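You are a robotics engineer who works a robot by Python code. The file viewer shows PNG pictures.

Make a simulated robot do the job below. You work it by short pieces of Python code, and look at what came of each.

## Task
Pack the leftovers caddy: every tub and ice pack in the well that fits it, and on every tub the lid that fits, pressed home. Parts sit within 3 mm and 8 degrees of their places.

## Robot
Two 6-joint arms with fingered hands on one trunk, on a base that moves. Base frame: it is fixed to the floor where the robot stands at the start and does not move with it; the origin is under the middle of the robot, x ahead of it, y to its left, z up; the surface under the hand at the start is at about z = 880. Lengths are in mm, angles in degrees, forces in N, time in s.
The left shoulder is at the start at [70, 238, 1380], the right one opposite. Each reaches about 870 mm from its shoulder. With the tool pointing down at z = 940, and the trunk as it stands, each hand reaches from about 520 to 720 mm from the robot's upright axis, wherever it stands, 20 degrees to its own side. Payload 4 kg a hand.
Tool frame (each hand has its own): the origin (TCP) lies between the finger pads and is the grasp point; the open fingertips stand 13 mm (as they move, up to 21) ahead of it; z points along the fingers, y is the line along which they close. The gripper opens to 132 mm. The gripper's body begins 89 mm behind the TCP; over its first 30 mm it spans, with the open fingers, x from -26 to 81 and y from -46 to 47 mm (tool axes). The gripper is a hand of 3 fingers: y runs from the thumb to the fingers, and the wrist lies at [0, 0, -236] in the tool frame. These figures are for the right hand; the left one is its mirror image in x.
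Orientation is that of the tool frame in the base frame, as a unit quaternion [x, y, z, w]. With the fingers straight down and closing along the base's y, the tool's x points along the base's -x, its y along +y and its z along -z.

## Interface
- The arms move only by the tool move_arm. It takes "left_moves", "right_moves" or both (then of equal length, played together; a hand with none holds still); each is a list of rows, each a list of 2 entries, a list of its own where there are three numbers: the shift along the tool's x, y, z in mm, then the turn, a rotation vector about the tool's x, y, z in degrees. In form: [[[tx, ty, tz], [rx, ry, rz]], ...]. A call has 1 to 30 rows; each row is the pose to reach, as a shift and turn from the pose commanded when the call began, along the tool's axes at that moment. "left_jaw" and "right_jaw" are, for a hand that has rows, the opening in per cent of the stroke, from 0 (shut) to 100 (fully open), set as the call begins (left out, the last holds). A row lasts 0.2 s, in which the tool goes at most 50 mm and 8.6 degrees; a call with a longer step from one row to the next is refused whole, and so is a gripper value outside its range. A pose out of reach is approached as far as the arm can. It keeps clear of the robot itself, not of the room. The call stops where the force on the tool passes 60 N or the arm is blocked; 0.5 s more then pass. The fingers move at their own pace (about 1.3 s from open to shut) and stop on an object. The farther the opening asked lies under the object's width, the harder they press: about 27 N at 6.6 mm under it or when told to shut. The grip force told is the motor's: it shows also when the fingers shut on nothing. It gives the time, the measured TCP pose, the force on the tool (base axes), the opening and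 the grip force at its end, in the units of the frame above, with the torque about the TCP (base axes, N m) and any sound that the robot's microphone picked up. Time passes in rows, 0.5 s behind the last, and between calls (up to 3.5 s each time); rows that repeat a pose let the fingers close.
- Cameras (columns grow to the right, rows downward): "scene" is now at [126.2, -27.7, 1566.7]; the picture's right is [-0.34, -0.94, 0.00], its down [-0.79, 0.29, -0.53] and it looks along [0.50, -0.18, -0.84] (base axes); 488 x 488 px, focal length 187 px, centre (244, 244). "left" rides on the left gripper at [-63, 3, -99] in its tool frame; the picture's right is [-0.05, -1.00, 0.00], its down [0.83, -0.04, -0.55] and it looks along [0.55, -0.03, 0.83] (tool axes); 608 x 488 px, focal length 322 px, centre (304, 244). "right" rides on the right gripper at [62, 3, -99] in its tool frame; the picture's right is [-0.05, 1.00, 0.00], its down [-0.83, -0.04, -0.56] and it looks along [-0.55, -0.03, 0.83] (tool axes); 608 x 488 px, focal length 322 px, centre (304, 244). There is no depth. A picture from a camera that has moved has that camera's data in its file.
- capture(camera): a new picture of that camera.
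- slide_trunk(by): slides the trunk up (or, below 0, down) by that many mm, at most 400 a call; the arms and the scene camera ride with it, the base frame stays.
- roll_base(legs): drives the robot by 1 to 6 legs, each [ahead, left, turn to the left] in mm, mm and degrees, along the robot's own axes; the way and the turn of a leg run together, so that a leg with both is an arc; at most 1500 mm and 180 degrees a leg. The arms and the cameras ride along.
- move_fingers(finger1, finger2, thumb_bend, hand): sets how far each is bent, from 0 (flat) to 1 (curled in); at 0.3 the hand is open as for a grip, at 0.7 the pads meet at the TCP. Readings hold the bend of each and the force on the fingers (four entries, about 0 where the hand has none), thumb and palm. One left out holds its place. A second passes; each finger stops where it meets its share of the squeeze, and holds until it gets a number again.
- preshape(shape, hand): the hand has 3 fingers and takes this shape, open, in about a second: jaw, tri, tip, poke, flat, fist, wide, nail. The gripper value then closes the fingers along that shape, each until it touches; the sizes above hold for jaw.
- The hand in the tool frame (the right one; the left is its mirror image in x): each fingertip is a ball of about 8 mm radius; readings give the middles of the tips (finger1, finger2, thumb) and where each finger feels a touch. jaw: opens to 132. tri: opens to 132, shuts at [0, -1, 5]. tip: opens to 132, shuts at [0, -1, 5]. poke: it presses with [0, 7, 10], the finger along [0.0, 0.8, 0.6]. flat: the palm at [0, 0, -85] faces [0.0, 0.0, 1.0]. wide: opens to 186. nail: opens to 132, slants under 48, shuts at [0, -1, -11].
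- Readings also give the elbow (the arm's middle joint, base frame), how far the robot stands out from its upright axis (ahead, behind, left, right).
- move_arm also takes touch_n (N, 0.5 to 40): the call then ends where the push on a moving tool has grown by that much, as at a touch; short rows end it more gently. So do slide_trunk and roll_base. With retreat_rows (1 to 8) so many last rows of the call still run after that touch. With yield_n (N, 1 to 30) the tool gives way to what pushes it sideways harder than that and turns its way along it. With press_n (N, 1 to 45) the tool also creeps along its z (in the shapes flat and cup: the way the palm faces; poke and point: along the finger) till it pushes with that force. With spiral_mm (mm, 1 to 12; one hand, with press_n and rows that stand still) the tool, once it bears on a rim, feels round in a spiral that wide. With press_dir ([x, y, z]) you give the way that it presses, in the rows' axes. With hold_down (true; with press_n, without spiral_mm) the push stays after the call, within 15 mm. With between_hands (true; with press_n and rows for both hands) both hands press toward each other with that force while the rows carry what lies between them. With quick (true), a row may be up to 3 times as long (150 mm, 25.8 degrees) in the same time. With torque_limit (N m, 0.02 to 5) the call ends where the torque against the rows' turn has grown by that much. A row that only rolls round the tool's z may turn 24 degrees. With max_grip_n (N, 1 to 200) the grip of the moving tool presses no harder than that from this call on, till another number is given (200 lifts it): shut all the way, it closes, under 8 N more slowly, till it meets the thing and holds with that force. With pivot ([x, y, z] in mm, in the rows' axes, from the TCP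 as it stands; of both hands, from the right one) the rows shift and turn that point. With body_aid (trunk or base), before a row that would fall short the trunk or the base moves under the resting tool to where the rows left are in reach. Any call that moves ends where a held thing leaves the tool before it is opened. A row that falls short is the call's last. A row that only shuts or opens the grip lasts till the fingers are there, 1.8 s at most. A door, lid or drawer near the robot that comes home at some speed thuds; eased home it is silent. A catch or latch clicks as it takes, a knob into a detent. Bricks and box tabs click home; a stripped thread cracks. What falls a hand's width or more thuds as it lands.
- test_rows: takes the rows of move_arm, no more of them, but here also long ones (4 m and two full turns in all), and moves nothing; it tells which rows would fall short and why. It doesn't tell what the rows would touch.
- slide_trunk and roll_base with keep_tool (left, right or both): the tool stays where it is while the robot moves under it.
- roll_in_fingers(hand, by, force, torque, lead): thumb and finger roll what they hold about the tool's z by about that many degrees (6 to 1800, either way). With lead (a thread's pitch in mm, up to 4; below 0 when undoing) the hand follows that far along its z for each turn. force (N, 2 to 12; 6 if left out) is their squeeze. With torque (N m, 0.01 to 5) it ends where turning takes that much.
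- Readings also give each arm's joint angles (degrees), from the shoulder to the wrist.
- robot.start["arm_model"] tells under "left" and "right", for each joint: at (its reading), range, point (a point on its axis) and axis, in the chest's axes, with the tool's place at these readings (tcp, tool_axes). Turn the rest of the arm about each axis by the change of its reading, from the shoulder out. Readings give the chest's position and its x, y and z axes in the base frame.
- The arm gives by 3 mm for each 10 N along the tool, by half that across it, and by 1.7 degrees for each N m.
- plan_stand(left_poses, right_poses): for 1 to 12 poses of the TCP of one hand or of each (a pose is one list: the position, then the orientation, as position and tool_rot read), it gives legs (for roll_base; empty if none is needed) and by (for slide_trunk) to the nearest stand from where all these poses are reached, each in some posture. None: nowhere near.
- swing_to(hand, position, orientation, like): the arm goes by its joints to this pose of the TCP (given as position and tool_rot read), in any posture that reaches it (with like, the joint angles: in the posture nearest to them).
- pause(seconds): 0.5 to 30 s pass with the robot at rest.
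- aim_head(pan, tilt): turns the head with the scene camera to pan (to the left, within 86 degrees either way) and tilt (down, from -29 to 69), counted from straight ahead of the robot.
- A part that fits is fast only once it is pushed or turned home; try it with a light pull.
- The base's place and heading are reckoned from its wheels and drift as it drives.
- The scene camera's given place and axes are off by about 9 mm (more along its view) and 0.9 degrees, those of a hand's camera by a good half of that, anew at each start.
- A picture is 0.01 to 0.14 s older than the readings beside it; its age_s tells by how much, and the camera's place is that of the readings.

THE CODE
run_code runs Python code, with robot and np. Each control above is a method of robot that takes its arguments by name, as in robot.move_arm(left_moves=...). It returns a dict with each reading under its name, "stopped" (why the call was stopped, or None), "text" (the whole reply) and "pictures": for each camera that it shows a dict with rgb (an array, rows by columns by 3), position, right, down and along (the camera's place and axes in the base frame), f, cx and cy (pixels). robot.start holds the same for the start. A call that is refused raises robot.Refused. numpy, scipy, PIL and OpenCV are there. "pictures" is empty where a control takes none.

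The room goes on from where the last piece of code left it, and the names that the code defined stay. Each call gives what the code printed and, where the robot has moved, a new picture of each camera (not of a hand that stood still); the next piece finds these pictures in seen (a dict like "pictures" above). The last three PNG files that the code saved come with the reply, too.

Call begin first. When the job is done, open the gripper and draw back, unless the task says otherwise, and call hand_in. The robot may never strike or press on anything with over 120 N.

Request:
begin()

```text
The code runs in /workdir/runs/start0.
time_s: 0.0
left_position: [655.2, 236.2, 1034.8]
left_tool_rot: [0.0, 1.0, 0.001, -0.001]
left_wrist_force: [0.1, -0.1, -0.5]
left_ft_torque: [0.04, 0.01, 0.0]
left_grip_width: 131.9
left_finger_force: 0.1
left_shape: jaw
left_bend: [0.3, 0.3, 0.3]
left_finger forces: [0.1, 0.0, 0.0, 0.0, 0.0, 0.0]
left_fingertips: [[-12.7, 73.5, 5.0], [12.1, 73.5, 5.3], [0.6, -75.1, 4.4]]
left_joint angles: [52.6, 0.0, 0.0, 54.6, 0.0, -107.1, 90.0]
left_elbow: [343.7, 236.9, 1209.2]
right_position: [428.9, -452.0, 1146.5]
right_tool_rot: [0.0, 1.0, 0.0, 0.0]
right_wrist_force: [0.2, 0.0, 0.4]
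right_ft_torque: [0.0, 0.0, -0.02]
right_grip_width: 132.1
right_finger_force: 0.1
right_shape: jaw
right_bend: [0.3, 0.3, 0.3]
right_finger forces: [0.1, 0.1, 0.0, 0.0, 0.0, 0.0]
right_fingertips: [[12.9, 73.1, 4.7], [-11.6, 74.6, 4.2], [-0.2, -74.5, 4.2]]
right_joint angles: [-17.2, 117.2, 0.0, 110.1, 109.8, -64.5, -70.2]
right_elbow: [141.6, -523.3, 1512.3]
trunk travel left (down, up): [-825.0, 115.0]
robot x, y, heading: [2.0, 1.7, -0.0]
stands out: [744.0, 235.0, 320.0, 599.0]
chest position: [5.0, -2.1, 1379.4]
chest axes: [[1.0, 0.0, -0.0029], [0.0, 1.0, 0.001], [0.0029, -0.001, 1.0]]
head pan, tilt: [-20.1, 57.5]
at 0 s; pictures: scene, right, left
```

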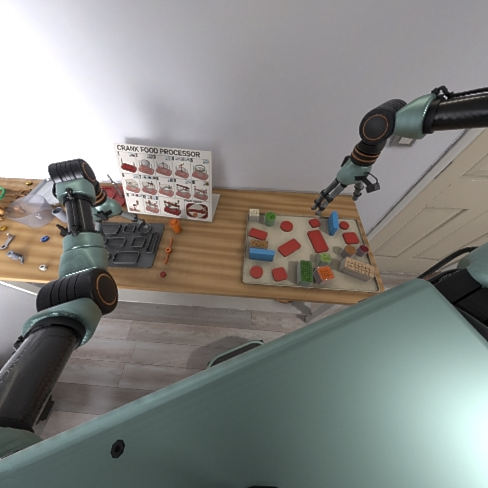

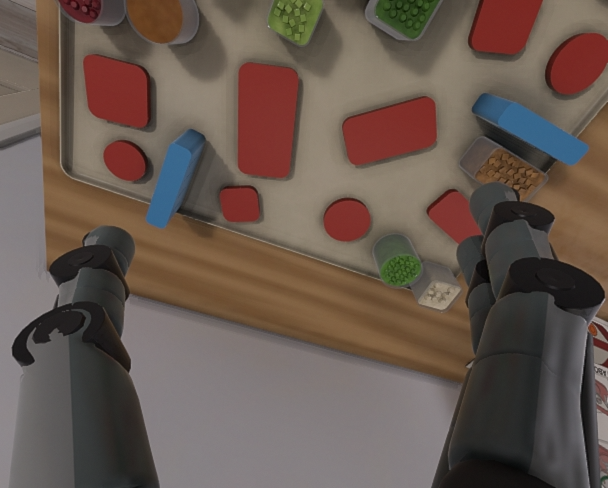

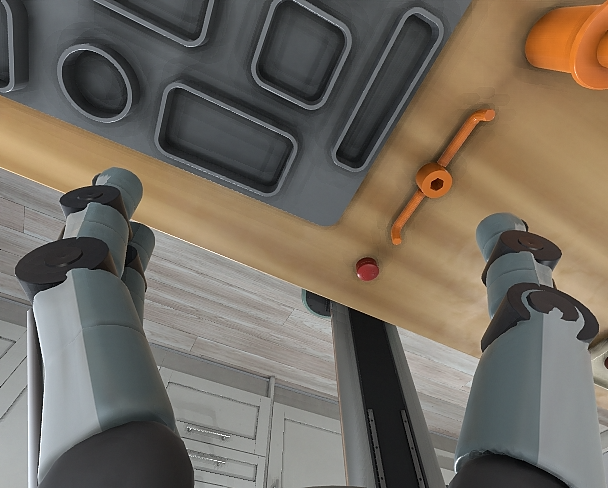

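```python
from PIL import Image
import numpy as np, os
print(os.getcwd())
print(robot.start.keys())
for k,v in robot.start['pictures'].items():
    print(k,{a:(b if a!='rgb' else b.shape) for a,b in v.items()})
print(robot.start['arm_model'])
im=Image.fromarray(robot.start['pictures']['scene']['rgb'])
im.crop((220,180,400,320)).resize((1260,980),Image.LANCZOS).save('a.png')
im.crop((0,130,240,310)).resize((1200,900),Image.LANCZOS).save('b.png')
```

```text
/workdir/runs/start0
dict_keys(['stopped', 'text', 'time_s', 'left_position', 'left_tool_rot', 'left_wrist_force', 'left_ft_torque', 'left_grip_width', 'left_finger_force', 'left_shape', 'left_bend', 'left_finger forces', 'left_fingertips', 'left_joint angles', 'left_elbow', 'right_position', 'right_tool_rot', 'right_wrist_force', 'right_ft_torque', 'right_grip_width', 'right_finger_force', 'right_shape', 'right_bend', 'right_finger forces', 'right_fingertips', 'right_joint angles', 'right_elbow', 'trunk travel left (down, up)', 'robot x, y, heading', 'stands out', 'chest position', 'chest axes', 'head pan, tilt', 'pictures', 'arm_model'])
scene {'position': array([ 126.2,  -27.7, 1566.7]), 'right': array([-3.431e-01, -9.393e-01,  1.000e-04]), 'down': array([-0.7937,  0.2899, -0.5348]), 'along': array([ 0.5023, -0.1836, -0.845 ]), 'f': 187.2, 'cx': 244.0, 'cy': 244.0, 'age_s': 0.052, 'rgb': (488, 488, 3)}
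right {'position': array([ 364.9, -450. , 1245.1]), 'right': array([0.0508, 0.9987, 0.0018]), 'down': array([ 0.8306, -0.0433,  0.5552]), 'along': array([ 0.5546, -0.0267, -0.8317]), 'f': 322.1, 'cx': 304.0, 'cy': 244.0, 'age_s': 0.049, 'rgb': (488, 608, 3)}
left {'position': array([ 719.4,  238.2, 1133.5]), 'right': array([ 5.120e-02, -9.986e-01, -2.000e-04]), 'down': array([-0.8303, -0.0427,  0.5557]), 'along': array([-0.555 , -0.0283, -0.8314]), 'f': 322.1, 'cx': 304.0, 'cy': 244.0, 'age_s': 0.05, 'rgb': (488, 608, 3)}
{'left': {'at': [52.62, 0.01, 0.0, 54.59, 0.01, -107.11, 90.01], 'range': [[-66.0, 170.0], [-23.0, 147.0], [0.0, 0.0], [2.0, 144.0], [-164.0, 164.0], [-115.0, 115.0], [-172.0, 172.0]], 'point': [[66.0, 169.2, 0.5], [66.0, 239.0, 0.4], [142.6, 239.0, -57.8], [339.4, 238.9, -169.6], [444.7, 238.9, -168.0], [649.4, 239.0, -103.9], [649.6, 238.9, -158.9]], 'axis': [[0.0, -1.0, 0.001], [0.6048, 0.0008, 0.7964], [0.0, 0.0, 0.0], [0.0001, -1.0, 0.0009], [-0.9543, -0.0004, -0.2987], [0.0001, -1.0, 0.001], [-0.0048, 0.001, 1.0]], 'slides': [False, False, False, False, False, False, False], 'tcp': [650.5, 238.7, -340.3], 'tool_axes': [[-1.0, -0.0002, -0.0048], [-0.0002, 1.0, -0.001], [0.0048, -0.001, -1.0]]}, 'right': {'at': [-17.25, 117.21, 0.0, 110.14, 109.8, -64.47, -70.18], 'range': [[-66.0, 170.0], [-23.0, 147.0], [0.0, 0.0], [2.0, 144.0], [-164.0, 164.0], [-115.0, 115.0], [-172.0, 172.0]], 'point': [[66.0, -166.5, 0.8], [66.0, -236.3, 0.9], [78.9, -321.8, 43.0], [137.7, -521.2, 132.5], [237.2, -515.4, 98.7], [419.8, -449.8, 7.2], [420.1, -449.9, -47.8]], 'axis': [[0.0, -1.0, 0.001], [-0.9559, 0.0003, 0.2937], [0.0, 0.0, 0.0], [0.2612, 0.4581, 0.8496], [0.8512, 0.3058, -0.4266], [0.3398, -0.9405, 0.0039], [0.0058, -0.002, -1.0]], 'slides': [False, False, False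, False, False, False, False], 'tcp': [421.2, -450.2, -229.2], 'tool_axes': [[-1.0, -0.0008, -0.0058], [-0.0008, 1.0, -0.002], [0.0058, -0.002, -1.0]]}}
at 0 s; pictures: a.png, b.png
```

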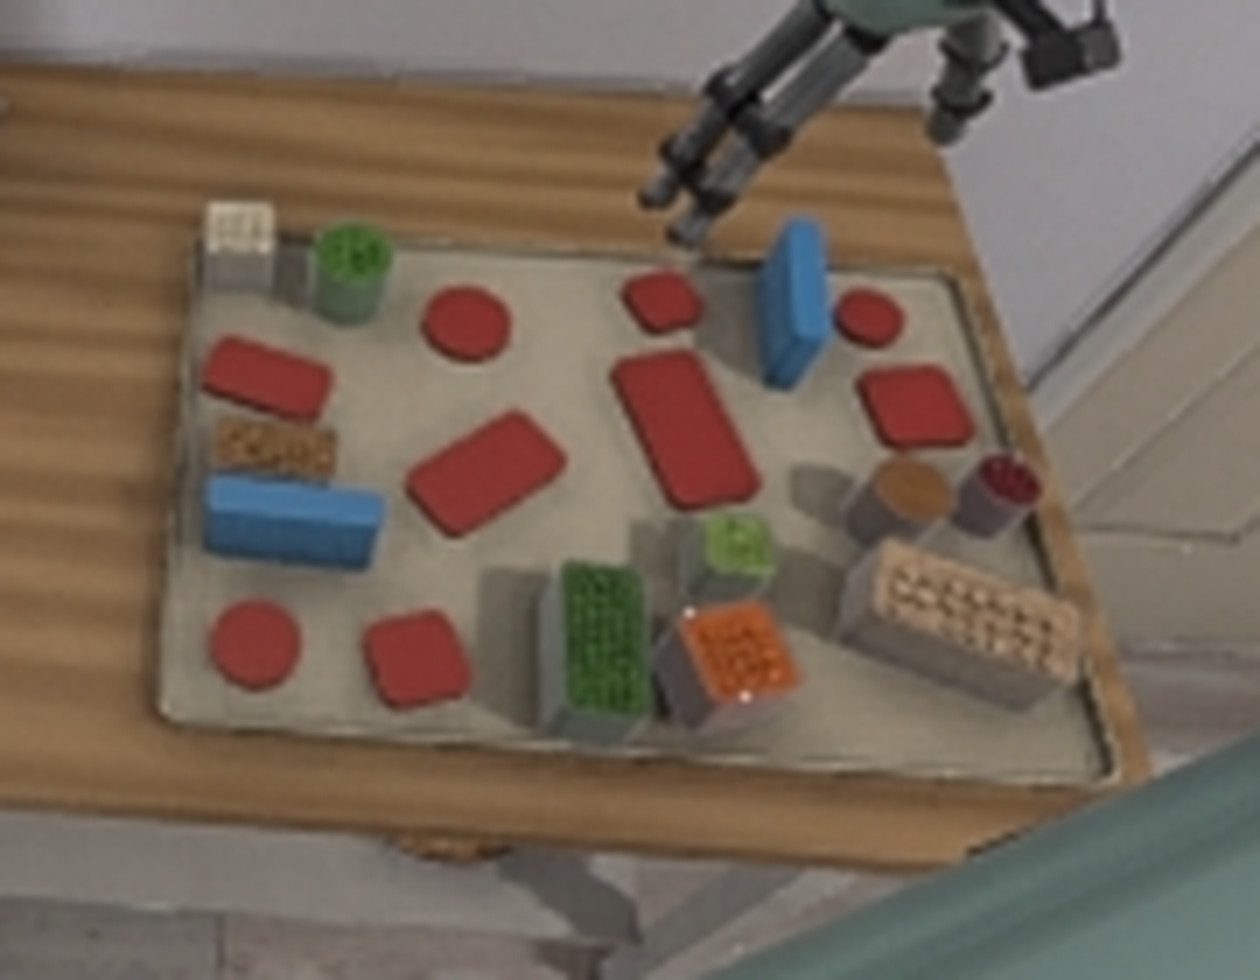

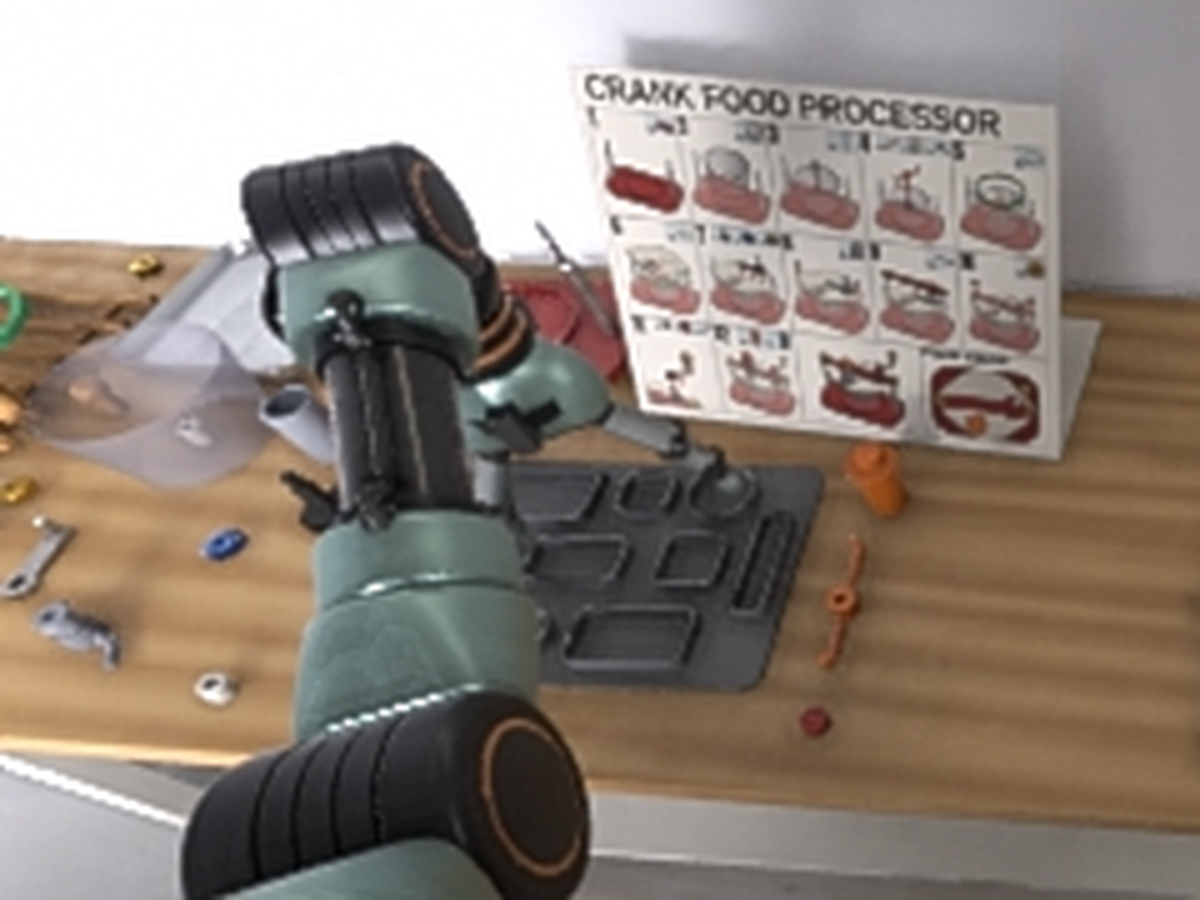

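```python
import time, cv2
from scipy.spatial.transform import Rotation as Rot
from PIL import ImageDraw
np.set_printoptions(precision=2,suppress=True,linewidth=160)
def camR(p):
    R=np.array([p['right'],p['down'],p['along']],float).T
    u,s,vt=np.linalg.svd(R); return u@vt
def proj(p,X):
    X=np.asarray(X,float); c=(X-np.asarray(p['position']))@camR(p)
    return np.stack([p['cx']+p['f']*c[...,0]/c[...,2],p['cy']+p['f']*c[...,1]/c[...,2]],-1)
def ray(p,uv):
    uv=np.asarray(uv,float)
    d=np.stack([(uv[...,0]-p['cx'])/p['f'],(uv[...,1]-p['cy'])/p['f'],np.ones(uv.shape[:-1])],-1)
    return d@camR(p).T
def unproj(p,uv,z):
    d=ray(p,uv); o=np.asarray(p['position'],float)
    t=(z-o[2])/d[...,2]
    return o+d*t[...,None]
def ortho(p,xr,yr,z,s=1.0,grid=50):
    # image: up = +x, left=+y
    xs=np.arange(xr[1],xr[0],-1/s); ys=np.arange(yr[1],yr[0],-1/s)
    X,Y=np.meshgrid(xs,ys,indexing='ij')
    P=np.stack([X,Y,np.full_like(X,z)],-1)
    uv=proj(p,P).astype(np.float32)
    dep=(P-np.asarray(p['position']))@camR(p)[:,2]
    uv[dep<1]=-100
    im=cv2.remap(p['rgb'],uv[...,0],uv[...,1],cv2.INTER_CUBIC)
    im=Image.fromarray(im); d=ImageDraw.Draw(im,'RGBA')
    if grid:
        for x in range(int(np.ceil(xr[0]/grid))*grid,int(xr[1]),grid):
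            d.line([(0,(xr[1]-x)*s),(im.width,(xr[1]-x)*s)],fill=(255,255,0,70)); d.text((2,(xr[1]-x)*s),str(x),fill=(255,255,0,255))
        for y in range(int(np.ceil(yr[0]/grid))*grid,int(yr[1]),grid):
            d.line([((yr[1]-y)*s,0),((yr[1]-y)*s,im.height)],fill=(255,255,0,70)); d.text(((yr[1]-y)*s,2),str(y),fill=(255,255,0,255))
    return im
S0=robot.start['pictures']
ortho(S0['scene'],(-100,1100),(-900,900),880,0.8,100).save('a.png')
```

```text
at 0 s; pictures: a.png
```

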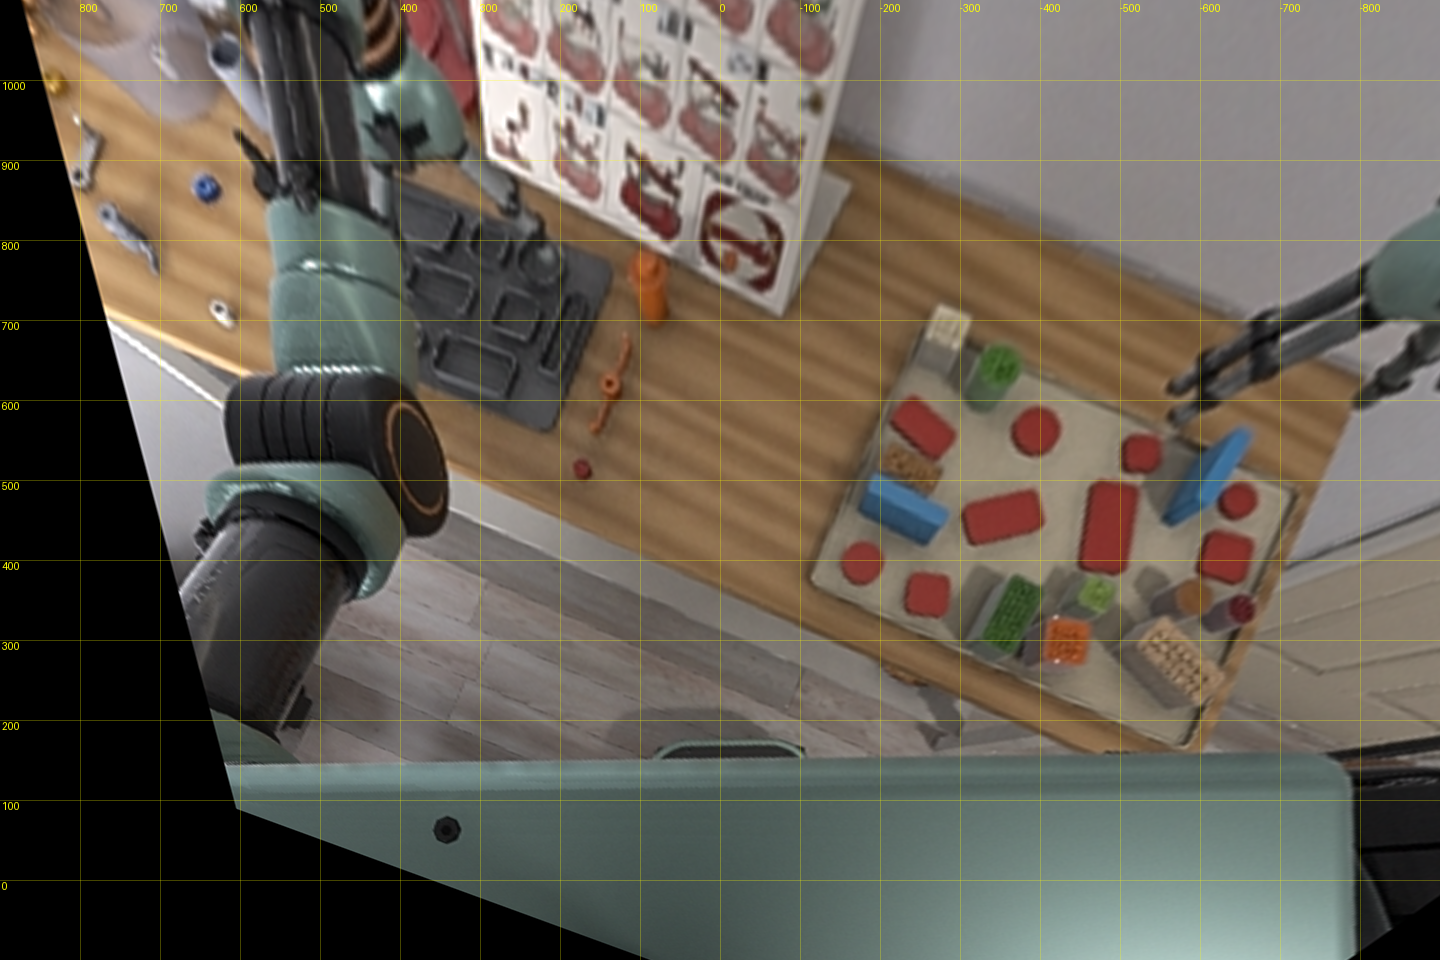

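```python
from scipy.optimize import least_squares
AM=robot.start['arm_model']
def fk(hand,q,full=False):
    m=AM[hand]; R=np.eye(3); t=np.zeros(3); pts=[]
    for i in range(7):
        a=np.array(m['axis'][i]); p=np.array(m['point'][i])
        pts.append(R@p+t)
        if np.linalg.norm(a)<.5: continue
        Ri=Rot.from_rotvec(a/np.linalg.norm(a)*np.radians(q[i]-m['at'][i])).as_matrix()
        t=R@(p-Ri@p)+t; R=R@Ri
    P=R@np.array(m['tcp'])+t; RR=R@np.array(m['tool_axes']).T
    return (P,RR,pts) if full else (P,RR)
IDX=[0,1,3,4,5,6]
def ik(hand,P,R,q0):
    m=AM[hand]; lo=np.array(m['range'])[IDX,0]; hi=np.array(m['range'])[IDX,1]
    def f(x):
        q=np.zeros(7); q[IDX]=x
        p,r=fk(hand,q)
        return np.r_[p-P,Rot.from_matrix(r@R.T).as_rotvec()*200]
    s=least_squares(f,np.clip(np.array(q0)[IDX],lo+1e-3,hi-1e-3),bounds=(lo,hi),max_nfev=40)
    q=np.zeros(7); q[IDX]=s.x
    return q,np.linalg.norm(s.fun)
def Rdown(yaw):
    return Rot.from_euler('z',yaw,degrees=True).as_matrix()@np.diag([-1.,1,-1])
qR=robot.start['right_joint angles']
t0=time.time()
for dz in (0,100):
  for z in (900,1080):
    print('trunk',dz,'z',z)
    for x in range(750,299,-50):
        s=''
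        for y in range(100,-701,-100):
            q,e=ik('right',np.array([x,y,z-1379.4-dz]),Rdown(0),qR)
            q2,e2=ik('right',np.array([x,y,z-1379.4-dz]),Rdown(0),[52,0,0,54,0,-107,-90])
            s+=(' %4d/%4d'%(q[1],q[5]) if e<1 else '     .    ')+('*' if e2<1 else ' ')
        print(x,s)
print(time.time()-t0)
```

```text
trunk 0 z 900
750      .          .          .          .          .          .          .          .          .     
700      .          .          .          .          .          .          .          .          .     
650      .          .          .          .    *     .    *     .          .          .          .     
600      .          .    *     .    *     .    *     .    *     .    *     .          .          .     
550      .          .          .    *     .    *     .    *     .    *   28/ -88*     .          .     
500      .          .          .    *     .    *     .    *     .    *   33/ -92*   38/ -84*     .     
450      .          .          .          .    *     .    *   29/-100*   40/ -92*   45/ -86*     .     
400      .          .          .          .    *     .    *   35/ -97*   49/ -87*   54/ -82*   51/ -79*
350      .          .          .       -10/-108*   18/-106*   44/ -91*   61/ -76*   65/ -71*   60/ -76*
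300      .          .          .       -13/-106*   23/-102*   56/ -79*     .          .        70/ -65*
trunk 0 z 1080
750      .          .          .          .          .          .          .          .          .     
700      .          .          .          .    *     .          .          .          .          .     
650      .          .    *     .    *     .    *     .    *     .    *     .          .          .     
600      .          .          .          .          .          .          .    *     .          .     
550      .          .          .          .          .          .       144/ -50*     .    *     .     
500      .          .          .          .          .          .       136/ -46   131/ -54*     .    *
450      .          .          .          .          .       139/ -38   123/ -50*  119/ -55*  123/ -62*
400      .          .          .          .          .       123/ -48*     .          .       109/ -62*
350      .          .          .          .       146/ -28      .          .          .          .     
300      .          .          .          .          .          .          .          .          .     
trunk 100 z 900
750      .          .          .          .          .          .          .          .          .     
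700      .          .          .          .          .          .          .          .          .     
650      .          .          .          .          .          .          .          .          .     
600      .          .          .          .    *     .    *     .          .          .          .     
550      .          .    *     .    *     .    *    6/ -81*   16/ -76*     .          .          .     
500      .          .          .    *     .    *    7/ -86*   19/ -82*   27/ -75*     .          .     
450      .          .       -19/ -86*   -5/ -89*    9/ -89*   22/ -84*   31/ -78*   36/ -68*     .     
400      .          .       -22/ -86*   -6/ -90*   10/ -90*   25/ -84*   36/ -78*   41/ -72*     .     
350      .          .          .        -7/ -90*   12/ -89*   30/ -82*   42/ -74*   47/ -69*     .     
300      .          .          .        -8/ -88*   14/ -87*   35/ -78*   48/ -68*   53/ -63*   51/ -64*
trunk 100 z 1080
750      .          .          .          .          .          .          .          .          .     
700      .          .          .          .          .          .          .          .          .     
650      .          .          .    *     .    *     .    *     .    *     .          .          .     
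600      .          .          .    *     .    *     .    *     .    *     .    *     .          .     
550      .          .          .    *     .    *     .    *     .    *     .    *     .    *     .     
500      .          .          .          .          .          .    *  140/ -35*   44/ -96*     .     
450      .          .          .          .          .       145/ -23*  131/ -32*   53/ -95*   51/ -88*
400      .          .          .          .          .       135/ -26*   62/ -89*   66/ -85*   60/ -88*
350      .          .          .          .          .       117/ -38*     .          .        75/ -76*
300      .          .          .          .       145/ -24*     .          .          .          .     
47.92210531234741
at 0 s; pictures: none, as the robot has not moved
```

```python
def rot(a,deg):
    a=np.asarray(a,float); a=a/np.linalg.norm(a); t=np.radians(deg)
    K=np.array([[0,-a[2],a[1]],[a[2],0,-a[0]],[-a[1],a[0],0]])
    return np.eye(3)+np.sin(t)*K+(1-np.cos(t))*K@K
def sub1(a,u,v):
    u=u-a*(a@u); v=v-a*(a@v)
    return np.degrees(np.arctan2(a@np.cross(u,v),u@v))
def sub2(a1,a2,u,v):
    # rot(a1,t1) rot(a2,t2) u = v
    c=a1@a2; al=(c*(a2@u)-a1@v)/(c*c-1); be=(c*(a1@v)-a2@u)/(c*c-1)
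    n=np.cross(a1,a2); g2=(u@u-al*al-be*be-2*al*be*c)/(n@n)
    if g2<0: return []
    out=[]
    for g in (np.sqrt(g2),-np.sqrt(g2)):
        z=al*a1+be*a2+g*n
        out.append((sub1(a1,z,v),sub1(a2,u,z)))
    return out
wrap=lambda a:(np.asarray(a)+180)%360-180
def ika(hand,P,R,margin=0):
    m=AM[hand]; A=[np.array(a)/max(np.linalg.norm(a),1e-9) for a in m['axis']]; Pt=np.array(m['point']); at=np.array(m['at']); rg=np.array(m['range'])
    R0=np.array(m['tool_axes']).T; S=Pt[1]; E=Pt[3]; W0=Pt[5]
    wl=R0.T@(W0-np.array(m['tcp'])); W=P+R@wl
    d=np.linalg.norm(W-S)
    u=W0-E; v=S-E; a=A[3]; up=u-a*(a@u); vp=v-a*(a@v); d2=d*d-(a@(u-v))**2
    cs=(up@up+vp@vp-d2)/(2*np.linalg.norm(up)*np.linalg.norm(vp))
    if abs(cs)>1: return []
    t0=sub1(a,u,v); sols=[]
    for t4 in (t0+np.degrees(np.arccos(cs)),t0-np.degrees(np.arccos(cs))):
        R4=rot(a,t4); W1=E+R4@u
        for t1,t2 in sub2(A[0],A[1],W1-S,W-S):
            Ra=rot(A[0],t1)@rot(A[1],t2)@R4
            Rw=Ra.T@R@R0.T
            for t5,t6 in sub2(A[4],A[5],A[6],Rw@A[6]):
                R7=(rot(A[4],t5)@rot(A[5],t6)).T@Rw
                t7=sub1(A[6],A[5],R7@A[5])
                q=wrap(at+np.array([t1,t2,0,t4,t5,t6,t7]))
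                if np.all(q[IDX]>=rg[IDX,0]+margin) and np.all(q[IDX]<=rg[IDX,1]-margin): sols.append(q)
    return sols
print(ika('right',*fk('right',qR)))
t0=time.time()
for dz in (0,60,110):
    print('trunk',dz,' (lowest..highest TCP z of the elbow-down posture)')
    print('    ',' '.join('%9d'%y for y in range(100,-701,-100)))
    for x in range(700,299,-50):
        s=''
        for y in range(100,-701,-100):
            ok=[z for z in range(880,1250,20) if any(q[5]<0 and q[1]<90 for q in ika('right',np.array([x,y,z-1379.4-dz]),Rdown(0),2))]
            s+=' %4d-%4d'%(ok[0],ok[-1]) if ok else '     .    '
        print(x,s)
print(time.time()-t0)
```

```text
[array([-17.2, 117.2,   0. , 110.1, 109.8, -64.5, -70.2]), array([-17.2 , 117.2 ,   0.  , 110.1 , -70.19,  64.51, 109.8 ])]
trunk 0  (lowest..highest TCP z of the elbow-down posture)
           100         0      -100      -200      -300      -400      -500      -600      -700
700      .         .         .     1080-1200 1100-1180     .         .         .         .    
650      .         .      940-1100  900-1080  900-1080  960-1120     .         .         .    
600      .         .      880-1040  880-1000  880-1020  880-1040  920-1100     .         .    
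550      .         .      880-1000  880- 960  880- 960  880-1000  880-1060  960-1140     .    
500      .         .      880- 900  880- 940  880- 940  880- 980  880-1040  880-1100 1080-1200
450      .         .         .      880- 920  880- 920  880- 980  880-1080  880-1120  940-1160
400      .         .         .      880- 920  880- 920  880-1080  880-1220  880-1060  880-1180
350      .         .         .      880- 920  880- 940  880-1020  880- 940  880- 940  880-1000
300      .         .         .      880- 920  880- 980  880- 940  880- 880  880- 880  880- 920
trunk 60  (lowest..highest TCP z of the elbow-down posture)
           100         0      -100      -200      -300      -400      -500      -600      -700
700      .         .         .     1140-1240 1160-1240     .         .         .         .    
650      .         .     1000-1160  960-1140  960-1140 1020-1180     .         .         .    
600      .         .      900-1100  880-1060  880-1080  900-1100  980-1160     .         .    
550      .         .      880-1060  880-1020  880-1020  880-1060  900-1120 1020-1200     .    
500      .         .      880- 960  880-1000  880-1000  880-1040  880-1100  920-1160 1140-1240
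450      .         .      880- 880  880- 980  880- 980  880-1040  880-1140  880-1180 1000-1220
400      .         .         .      880- 980  880- 980  880-1140  880-1120  880-1120  920-1240
350      .         .         .      880- 980  880-1000  880-1080  880-1000  880-1000  880-1060
300      .         .         .      880- 980  880-1040  880-1000  880- 940  880- 940  880- 980
trunk 110  (lowest..highest TCP z of the elbow-down posture)
           100         0      -100      -200      -300      -400      -500      -600      -700
700      .         .         .     1200-1240 1220-1240     .         .         .         .    
650      .         .     1040-1220 1000-1180 1020-1200 1060-1240     .         .         .    
600      .         .      940-1140  920-1120  920-1120  960-1160 1040-1220     .         .    
550      .         .      880-1100  880-1080  880-1080  880-1120  940-1160 1060-1240     .    
500      .         .      880-1020  880-1040  880-1060  880-1100  880-1160  960-1200 1200-1240
450      .         .      880- 940  880-1040  880-1040  880-1100  880-1200  900-1240 1060-1240
400      .         .      880- 880  880-1020  880-1040  880-1180  880-1180  880-1160  980-1240
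350      .         .         .      880-1020  880-1040  880-1140  880-1060  880-1060  920-1120
300      .         .         .      880-1040  880-1080  880-1040  880-1000  880-1000  900-1040
11.831512928009033
at 0 s; pictures: none, as the robot has not moved
```

```python
ims=[];LK=[]
for pan,tilt in ((-80,45),(-23,35),(70,45)):
    r=robot.aim_head(pan=pan,tilt=tilt)
    p=robot.capture(camera='scene')['pictures']['scene']; LK.append(p); ims.append(p['rgb'])
print(r['text'])
Image.fromarray(np.hstack(ims)).save('a.png')
```

```text
time_s: 5.4
left_position: [655.0, 236.4, 1034.9]
left_tool_rot: [0.0, 1.0, 0.001, -0.001]
left_wrist_force: [-0.2, 0.0, 0.4]
left_ft_torque: [-0.01, 0.02, -0.01]
left_grip_width: 131.9
left_finger_force: 0.1
left_shape: jaw
left_bend: [0.3, 0.3, 0.3]
left_finger forces: [0.1, 0.1, 0.0, 0.1, 0.1, 0.0]
left_fingertips: [[-12.7, 73.5, 5.0], [12.1, 73.5, 5.3], [0.6, -75.1, 4.4]]
left_joint angles: [52.6, 0.0, 0.0, 54.6, -0.1, -107.2, 90.0]
left_elbow: [343.7, 236.9, 1209.2]
right_position: [429.1, -452.2, 1146.1]
right_tool_rot: [0.0, 1.0, 0.0, 0.0]
right_wrist_force: [0.4, -0.4, 0.9]
right_ft_torque: [0.02, -0.03, -0.01]
right_grip_width: 132.1
right_finger_force: 0.1
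right_shape: jaw
right_bend: [0.3, 0.3, 0.3]
right_finger forces: [0.1, 0.0, 0.1, 0.0, 0.0, 0.1]
right_fingertips: [[12.9, 73.1, 4.7], [-11.6, 74.6, 4.2], [-0.2, -74.5, 4.2]]
right_joint angles: [-17.4, 117.3, 0.0, 110.0, 110.0, -64.4, -70.3]
right_elbow: [144.5, -524.6, 1512.1]
trunk travel left (down, up): [-825.0, 115.0]
robot x, y, heading: [2.0, 1.7, -0.0]
stands out: [744.0, 235.0, 320.0, 599.0]
chest position: [5.0, -2.0, 1379.4]
chest axes: [[1.0, 0.0, -0.0029], [0.0, 1.0, 0.001], [0.0029, -0.001, 1.0]]
head pan, tilt: [69.9, 45.0]
at 5 s; pictures: scene, a.png
```

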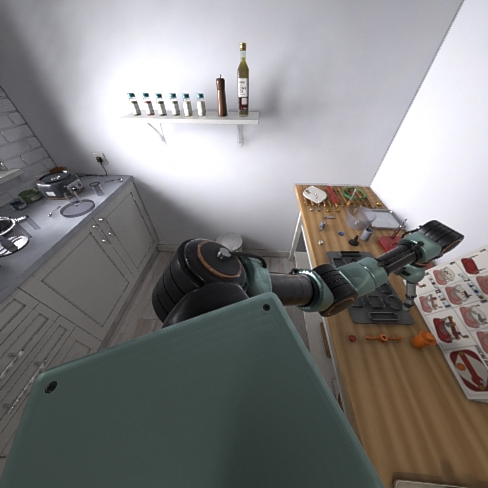

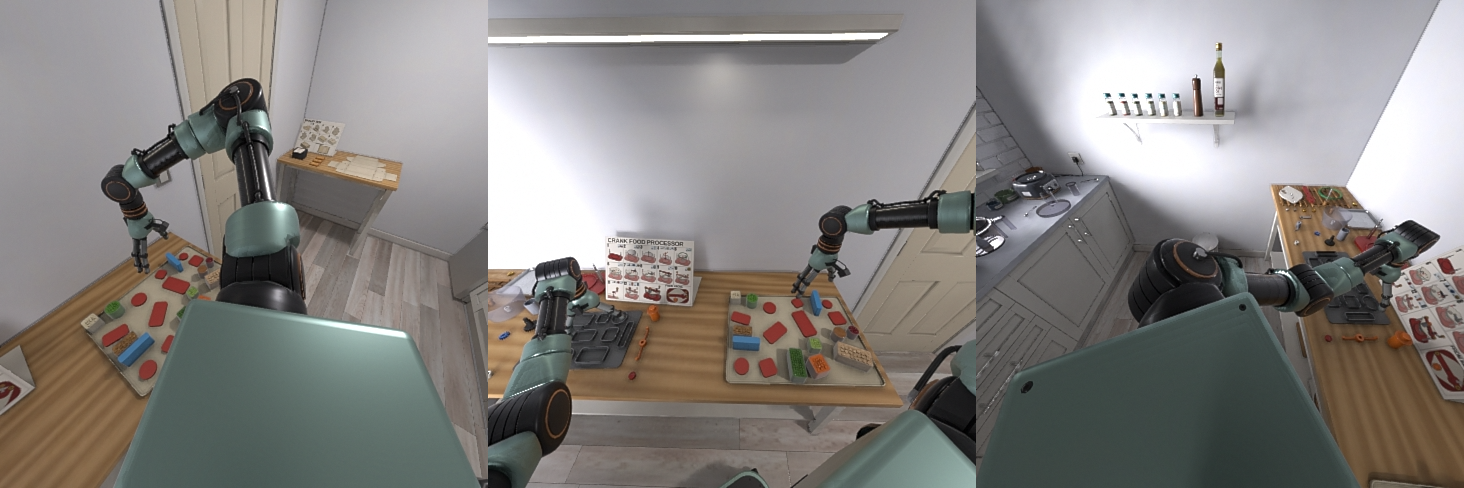

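```python
r=robot.slide_trunk(by=108)
r=robot.aim_head(pan=0,tilt=50)
ST={}
def upd(r):
    global ST
    ST=r; return r
upd(r)
print(r['text'])
print({k:r[k] for k in ('left_position','left_tool_rot','chest axes','robot x, y, heading')})
```

```text
time_s: 9.2
left_position: [656.2, 236.5, 1142.1]
left_tool_rot: [0.0, 1.0, 0.001, -0.001]
left_wrist_force: [-0.4, 0.1, 0.8]
left_ft_torque: [0.0, 0.01, -0.03]
left_grip_width: 131.9
left_finger_force: 0.0
left_shape: jaw
left_bend: [0.3, 0.3, 0.3]
left_finger forces: [0.1, 0.1, 0.0, 0.1, 0.1, 0.1]
left_fingertips: [[-12.7, 73.5, 5.0], [12.1, 73.5, 5.3], [0.6, -75.1, 4.4]]
left_joint angles: [52.5, 0.0, 0.0, 54.8, -0.1, -107.3, 90.0]
left_elbow: [343.9, 234.3, 1314.9]
right_position: [427.9, -452.4, 1252.6]
right_tool_rot: [0.0, 1.0, 0.0, 0.0]
right_wrist_force: [-0.1, 0.7, 1.1]
right_ft_torque: [-0.01, 0.0, 0.0]
right_grip_width: 132.1
right_finger_force: 0.1
right_shape: jaw
right_bend: [0.3, 0.3, 0.3]
right_finger forces: [0.0, 0.1, 0.1, 0.0, 0.0, 0.0]
right_fingertips: [[12.9, 73.1, 4.7], [-11.6, 74.6, 4.2], [-0.2, -74.5, 4.2]]
right_joint angles: [-17.2, 117.2, 0.0, 110.1, 109.9, -64.6, -70.3]
right_elbow: [145.0, -520.2, 1618.6]
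trunk travel left (down, up): [-933.0, 7.0]
robot x, y, heading: [2.0, 1.7, -0.0]
stands out: [744.0, 235.0, 320.0, 600.0]
chest position: [3.6, -1.3, 1487.0]
chest axes: [[1.0, 0.0, -0.0029], [0.0, 1.0, 0.001], [0.0029, -0.001, 1.0]]
head pan, tilt: [-0.1, 50.0]
{'left_position': [656.2, 236.5, 1142.1], 'left_tool_rot': [0.0, 1.0, 0.001, -0.001], 'chest axes': [[1.0, 0.0, -0.0029], [0.0, 1.0, 0.001], [0.0029, -0.001, 1.0]], 'robot x, y, heading': [2.0, 1.7, -0.0]}
at 9 s; pictures: scene, right, left
```

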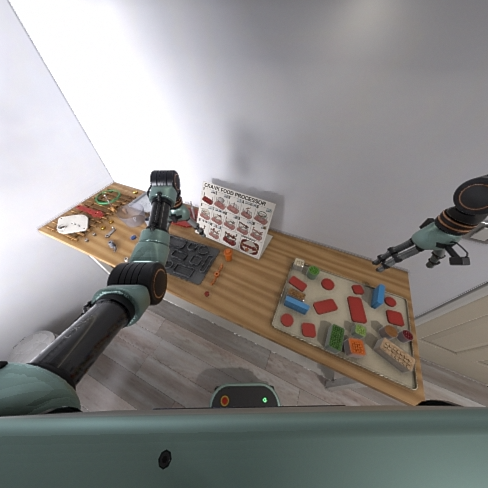

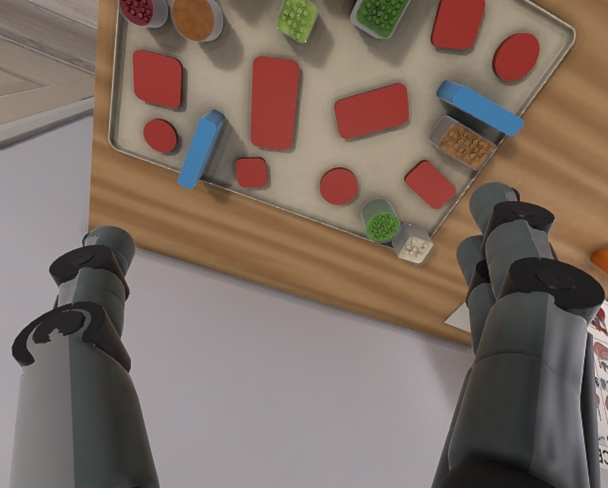

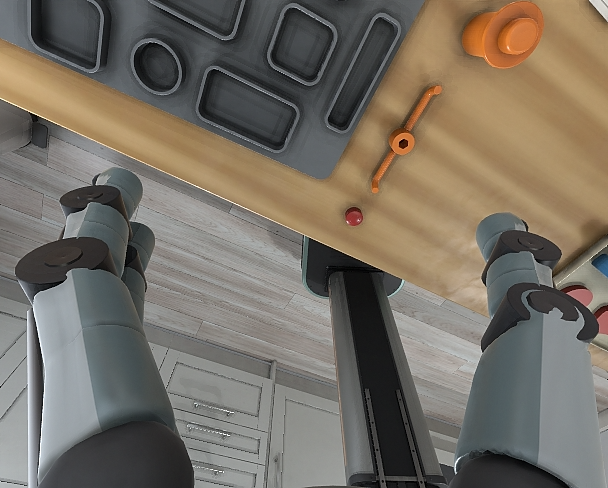

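```python
def pose(hand='left',r=None):
    r=r or ST
    return np.array(r[hand+'_position'],float),Rot.from_quat(r[hand+'_tool_rot']).as_matrix()
def basepose(r=None):
    return np.array((r or ST)['robot x, y, heading'],float)
def Rz(a): return Rot.from_euler('z',a,degrees=True).as_matrix()
def Ry(a): return Rot.from_euler('y',a,degrees=True).as_matrix()
def Rx(a): return Rot.from_euler('x',a,degrees=True).as_matrix()
def mkrows(P0,R0,way,step=40,astep=7.5):
    rows=[];Pa,Ra=P0,R0;poses=[]
    for Pb,Rb in way:
        Pb=np.asarray(Pb,float)
        rv=Rot.from_matrix(Ra.T@Rb).as_rotvec()
        n=max(1,int(np.ceil(max(np.linalg.norm(Pb-Pa)/step,np.degrees(np.linalg.norm(rv))/astep))))
        for i in range(1,n+1):
            P=Pa+(Pb-Pa)*i/n; R=Ra@Rot.from_rotvec(rv*i/n).as_matrix()
            poses.append((P,R))
            rows.append([(R0.T@(P-P0)).tolist(),np.degrees(Rot.from_matrix(R0.T@R).as_rotvec()).tolist()])
        Pa,Ra=Pb,Rb
    return rows,poses
def tochest(P,R,r=None):
    r=r or ST; C=np.array(r['chest axes']).T; c=np.array(r['chest position'])
    return C.T@(P-c),C.T@R
def chk(hand,poses,q=None,verbose=False):
    q=np.array(ST[hand+'_joint angles']) if q is None else q
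    for i,(P,R) in enumerate(poses):
        s=ika(hand,*tochest(P,R),0.5)
        if not s: return False,('none',i,P)
        q2=min(s,key=lambda a:np.abs(a-q).max())
        if np.abs(q2-q).max()>45: return False,('jump',i,P,q,q2)
        q=q2
    return True,q
def brief(r,hand='left'):
    P,R=pose(hand,r)
    print('t',r['time_s'],'P',P,'yaw %.1f'%np.degrees(np.arctan2(-R[1,0],-R[0,0])),'z',R[:,2].round(3),'F',r[hand+'_wrist_force'],'grip',r[hand+'_grip_width'],r[hand+'_finger_force'],'q',r[hand+'_joint angles'],'STOP:' if r['stopped'] else '',r['stopped'] or '')
    for l in r['text'].split('\n'):
        if any(w in l.lower() for w in ('sound','heard','click','thud','short')): print('  >>',l)
def go(way,hand='left',step=40,astep=7.5,jaw=None,hold=0,force=False,quiet=False,**kw):
    P0,R0=pose(hand)
    rows,poses=mkrows(P0,R0,way,step,astep)
    ok,info=chk(hand,poses)
    if not ok and not force: raise RuntimeError('unreachable %s'%(info,))
    if len(rows)+hold>30:
        k=25
        go(poses[:k],hand,step+1,astep+.5,jaw,0,True,True,**kw)
        if ST['stopped']: brief(ST,hand); return ST
        return go(poses[k:],hand,step+3,astep+.9,None,hold,True,quiet,**kw)
    rows=rows+[rows[-1]]*hold
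    a={hand+'_moves':rows}
    if jaw is not None: a[hand+'_jaw']=float(jaw)
    r=upd(robot.move_arm(**a,**kw))
    if not quiet or r['stopped']: brief(r,hand)
    return r
R1=Ry(-30)@Rdown(0)
print(R1)
r=go([(np.array([560,300,1150.]),R1)])
print(r['text'][-600:]); print(r['pictures'].keys())
```

```text
[[-0.87  0.    0.5 ]
 [ 0.    1.    0.  ]
 [-0.5   0.   -0.87]]
t 11.3 P [ 558.   300.6 1149.8] yaw -0.1 z [ 0.5   0.   -0.87] F [-0.1, -0.1, -0.1] grip 131.9 0.1 q [12.7, 16.9, 0.0, 114.3, 16.0, -95.9, 96.9]  
ape: jaw
right_bend: [0.3, 0.3, 0.3]
right_finger forces: [0.0, 0.1, 0.1, 0.1, 0.0, 0.1]
right_fingertips: [[12.9, 73.1, 4.7], [-11.6, 74.6, 4.2], [-0.2, -74.5, 4.2]]
right_joint angles: [-17.5, 117.5, 0.0, 109.9, 110.3, -64.3, -70.5]
right_elbow: [144.4, -521.7, 1620.9]
left joints allow a turn about the tool's z of: [270.0, -70.0]
trunk travel left (down, up): [-933.0, 7.0]
robot x, y, heading: [2.0, 1.7, -0.0]
stands out: [582.0, 235.0, 391.0, 598.0]
chest position: [1.4, -0.8, 1487.4]
chest axes: [[1.0, 0.0, -0.0016], [0.0, 1.0, 0.0005], [0.0016, -0.0005, 1.0]]
head pan, tilt: [-0.1, 50.0]
dict_keys([])
at 11 s; pictures: scene, left
```

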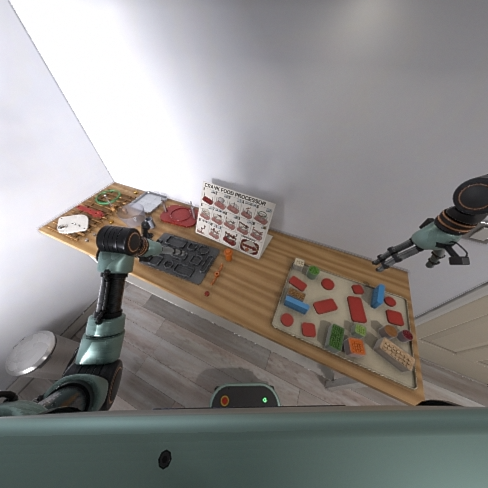

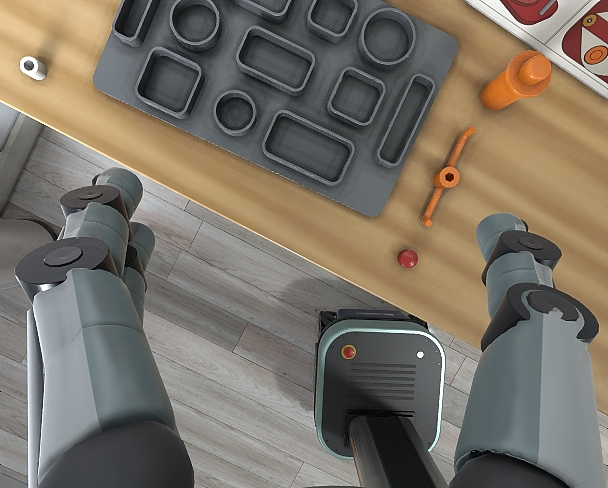

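```python
p=seen['left']
E=unproj(p,np.array([[0,100],[240,224],[490,354]]),880); print(E)
d=E[0]-E[2]; print(np.degrees(np.arctan2(d[1],d[0]))-90)
E2=unproj(seen['scene'],np.array([[38,230],[424,408]]),880); print(E2); d=E2[0]-E2[1]; print(np.degrees(np.arctan2(d[1],d[0]))-90)
print(unproj(p,np.array([[94,85],[378,218],[459,38],[467,0],[607,88]]),880))
```

```text
[[687.61 647.9  880.  ]
 [558.84 369.27 880.  ]
 [411.65  52.98 880.  ]]
-24.884568932572066
[[ 921.49 1230.08  880.  ]
 [ 117.97 -582.56  880.  ]]
-23.90728930047102
[[710.44 541.95 880.  ]
 [573.95 204.12 880.  ]
 [788.1  122.04 880.  ]
 [831.05 116.01 880.  ]
 [741.65 -60.9  880.  ]]
at 11 s; pictures: none, as the robot has not moved
```

```python
TH=-24.5
RT=Rz(TH)
def T2B(P): return RT@np.asarray(P,float)
def B2T(P): return np.asarray(P,float)@RT
t0=time.time()
r=upd(robot.roll_base(legs=[[0,0,TH],[70,320,0]]))
brief(r); print(basepose(), B2T([*basepose()[:2],0]),time.time()-t0)
```

```text
t 15.3 P [ 832.7  309.9 1148.6] yaw -24.4 z [ 0.46 -0.2  -0.87] F [-0.3, -0.1, 0.6] grip 131.9 0.1 q [12.6, 17.0, 0.0, 114.4, 16.1, -95.9, 97.0]  
[199.2 265.2 -24.7] [ 71.29 323.93   0.  ] 2.8044440746307373
at 15 s; pictures: scene, right, left
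```

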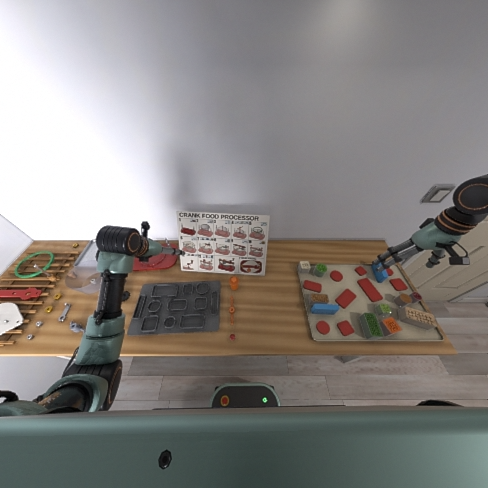

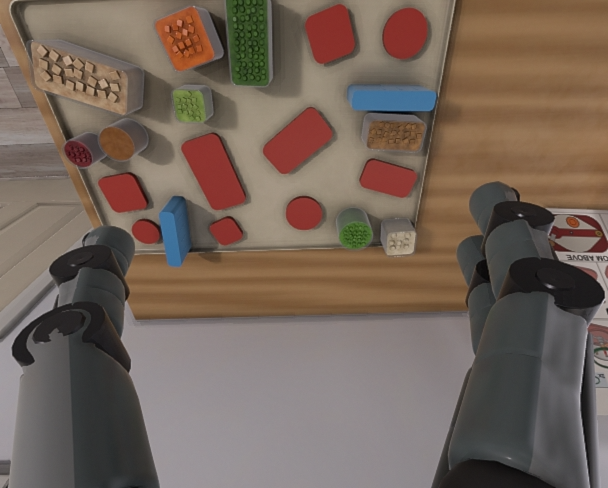

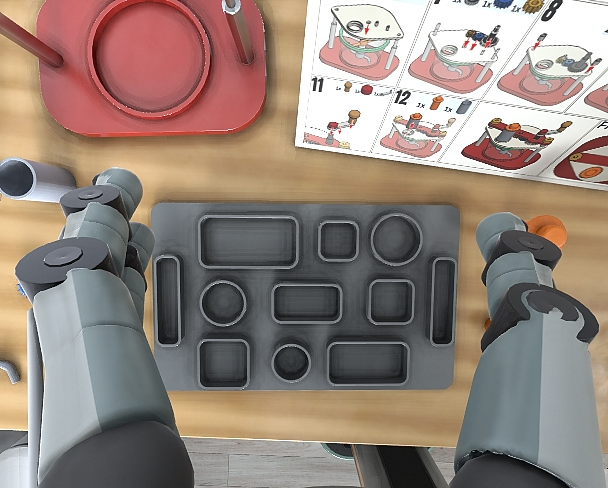

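```python
CAM0=np.array([-63.,3,-99])
def RTool(yaw,tilt=0,roll=0):
    # table frame. yaw 0: camera on the far side, fingers close along v; tilt>0 turns the camera toward straight down
    return Rz(yaw)@Ry(-tilt)@Rx(roll)@np.diag([-1.,1,-1])
def tpose(hand='left',r=None):
    P,R=pose(hand,r); return RT.T@P,RT.T@R
def tgo(way,hand='left',**kw):
    kw.setdefault('quiet',True); q=kw.pop('quiet')
    r=go([(RT@np.asarray(P,float),RT@R) for P,R in way],hand,quiet=True,**kw)
    if not q: tb(r,hand)
    return r
def tb(r=None,hand='left'):
    r=r or ST; P,R=tpose(hand,r)
    print('t',r['time_s'],'Pt',P,'yaw %.1f'%np.degrees(np.arctan2(-R[1,0],-R[0,0])),'z',R[:,2].round(3),'Ft',(RT.T@np.array(r[hand+'_wrist_force'])).round(1),'grip',r[hand+'_grip_width'],r[hand+'_finger_force'],'q',np.array(r[hand+'_joint angles']).round(0),('STOP: '+str(r['stopped'])) if r['stopped'] else '')
    for l in r['text'].split('\n'):
        if any(w in l.lower() for w in ('sound','heard','click','thud','short')): print('  >>',l)
def tchk(way,hand='left'):
    P0,R0=pose(hand); rows,poses=mkrows(P0,R0,[(RT@np.asarray(P,float),RT@R) for P,R in way]); return chk(hand,poses)
PICS=[]
def snap(cam='left',tag=''):
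    r=robot.capture(camera=cam); p=r['pictures'][cam]
    v=dict(rgb=p['rgb'],f=p['f'],cx=p['cx'],cy=p['cy'],cam=cam,tag=tag,C0=RT.T@np.array(p['position'],float),Rc0=RT.T@camR(p),raw={k:r[k] for k in r if k not in('pictures','text')})
    PICS.append(v); v['id']=len(PICS)-1
    return v
v=snap(tag='cad'); print(v['raw'].keys(), v['C0'], v['Rc0'])
def camto(C,yaw,tilt,roll=0):
    R=RTool(yaw,tilt,roll); return (np.asarray(C,float)-R@CAM0,R)
plan=[camto((550,606,1220),0,33),camto((550,530,1130),0,33),camto((550,690,1130),0,33),camto((640,606,1110),0,0),camto((600,640,1110),45,5),camto((590,520,1110),-45,5),camto((540,520,1110),-90,0),camto((490,560,1110),-135,0),camto((460,606,1110),-180,0),camto((480,660,1110),-225,0)]
for i in range(len(plan)): print(i,plan[i][0],tchk(plan[:i+1]))
```

```text
dict_keys(['stopped', 'taken']) [ 635.12  628.58 1265.6 ] [[ 0.05 -1.   -0.07]
 [-1.   -0.04 -0.03]
 [ 0.03  0.07 -1.  ]]
0 [ 551.08  603.   1102.66] (True, array([ -6.62,  14.08,   0.  , 126.52,  10.73, -86.15,  98.31]))
1 [ 551.08  527.   1012.66] (True, array([-11.25,  -9.91,   0.  , 114.1 ,  -7.66, -69.61,  85.7 ]))
2 [ 551.08  687.   1012.66] (True, array([-12.94,  30.75,   0.  , 110.28,  23.6 , -62.21, 101.57]))
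3 [ 577.  603. 1011.] (True, array([  17.5 ,    6.08,    0.  ,   87.96,    5.91, -105.51,   89.77]))
4 [ 563.84  599.6  1005.89] (True, array([  12.33,    3.56,    0.  ,   94.12,   -0.13, -102.92,  134.33]))
5 [ 549.6   556.16 1005.89] (True, array([   9.85,    1.11,    0.  ,   97.43,    4.66, -103.73,   46.11]))
6 [ 537.  583. 1011.] (True, array([  10.41,    3.39,    0.  ,   97.73,    3.4 , -108.16,    0.47]))
7 [ 532.43  606.67 1011.  ] (True, array([   9.59,    7.9 ,    0.  ,   98.36,    8.08, -107.9 ,  -43.81]))
8 [ 523.  609. 1011.] (True, array([   7.92,    8.66,    0.  ,  100.37,    8.92, -108.2 ,  -88.38]))
9 [ 526.67  617.57 1011.  ] (True, array([   8.54,   10.17,    0.  ,   99.35,   10.46, -107.78, -133.28]))
at 15 s; pictures: none, as the robot has not moved
```

```python
_snap=snap
def snap(cam='left',tag=''):
    v=_snap(cam,tag); v['st']={k:ST[k] for k in ST if k not in('pictures','text')}
    if cam!='scene': v['P'],v['R']=tpose(cam)
    return v
def sheet(vs,name='a.png',cols=3,s=1):
    ims=[v['rgb'] if isinstance(v,dict) else np.asarray(v) for v in vs]
    h=max(i.shape[0] for i in ims); w=max(i.shape[1] for i in ims); rows=(len(ims)+cols-1)//cols
    o=np.zeros((rows*h,cols*w,3),np.uint8)
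    for k,i in enumerate(ims): o[k//cols*h:k//cols*h+i.shape[0],k%cols*w:k%cols*w+i.shape[1]]=i[...,:3]
    im=Image.fromarray(o)
    if s!=1: im=im.resize((int(im.width*s),int(im.height*s)),Image.LANCZOS)
    im.save(name)
CV=[snap(tag='cad')]
for w in plan:
    tgo([w],hold=2,quiet=False)
    if ST['stopped']: break
    CV.append(snap(tag='cad'))
for v in CV: print(v['R'].T@(v['C0']-v['P']), np.degrees(Rot.from_matrix(v['R'].T@v['Rc0']).as_rotvec()))
sheet(CV[1:7],'a.png');sheet(CV[7:],'b.png',2)
```

```text
t 16.8 Pt [ 549.54  601.99 1104.1 ] yaw -0.2 z [ 0.54  0.   -0.84] Ft [0.  0.1 0.2] grip 131.9 0.0 q [ -7.  15.   0. 127.  11. -86.  99.] 
t 18.0 Pt [ 551.84  526.77 1011.8 ] yaw 0.1 z [ 0.54 -0.   -0.84] Ft [ 0.3 -1.   0.2] grip 131.9 0.0 q [-12.  -9.   0. 114.  -7. -70.  86.] 
t 19.8 Pt [ 551.5  688.6 1013. ] yaw 0.2 z [ 0.55 -0.01 -0.84] Ft [-0.3 -0.5  0. ] grip 131.9 0.0 q [-13.  32.   0. 110.  25. -62. 102.] 
t 21.7 Pt [ 577.19  600.64 1010.4 ] yaw -0.1 z [ 0.    0.01 -1.  ] Ft [0.2 0.2 0.2] grip 131.9 0.0 q [  17.    6.    0.   89.    6. -106.   90.] 
t 23.6 Pt [ 563.9   600.62 1006.9 ] yaw 45.0 z [ 0.06  0.06 -1.  ] Ft [0.2 0.8 0.1] grip 131.9 0.1 q [  12.    4.    0.   95.    1. -103.  134.] 
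t 26.8 Pt [ 550.74  555.95 1005.1 ] yaw -45.0 z [ 0.06 -0.06 -1.  ] Ft [-1.   0.3  0.1] grip 131.9 0.1 q [   9.    2.    0.   98.    5. -104.   46.] 
t 28.8 Pt [ 536.11  582.03 1011.  ] yaw -90.2 z [ 0.  0. -1.] Ft [0.2 0.5 0.9] grip 131.9 0.1 q [  10.    4.    0.   99.    4. -108.    1.] 
t 30.5 Pt [ 532.47  607.84 1011.1 ] yaw -135.0 z [-0. -0. -1.] Ft [ 0.5  0.1 -0.8] grip 131.9 0.0 q [   9.    9.    0.   99.    9. -108.  -44.] 
t 32.4 Pt [ 523.94  609.45 1010.9 ] yaw -179.9 z [-0.  0. -1.] Ft [ 0.4  0.6 -0.9] grip 131.9 0.1 q [   8.    9.    0.  101.   10. -108.  -88.] 
t 34.3 Pt [ 526.21  615.32 1012.3 ] yaw 135.1 z [-0. -0. -1.] Ft [-0.8 -0.8  0.2] grip 131.9 0.1 q [   8.   11.    0.  100.   12. -108. -133.] 
[-63.6    1.4  -98.38] [-25.89  27.38 -89.94]
[-64.36   1.29 -98.18] [-25.84  27.23 -90.07]
[-63.63   1.16 -99.98] [-25.83  27.28 -90.1 ]
[-64.78  -0.6  -98.15] [-26.06  27.25 -90.11]
[-63.52   2.69 -99.19] [-25.83  27.33 -90.07]
[ -61.17    0.36 -100.12] [-25.85  27.36 -90.05]
[-63.98   2.11 -98.84] [-25.91  27.27 -89.96]
[-63.19   3.04 -98.3 ] [-26.06  27.2  -90.06]
[ -63.49    5.9  -100.26] [-26.03  27.28 -90.02]
[ -61.59    5.95 -100.19] [-25.86  27.28 -90.07]
[-62.16   3.99 -99.63] [-26.05  27.31 -90.03]
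at 34 s; pictures: scene, left, a.png, b.png
```

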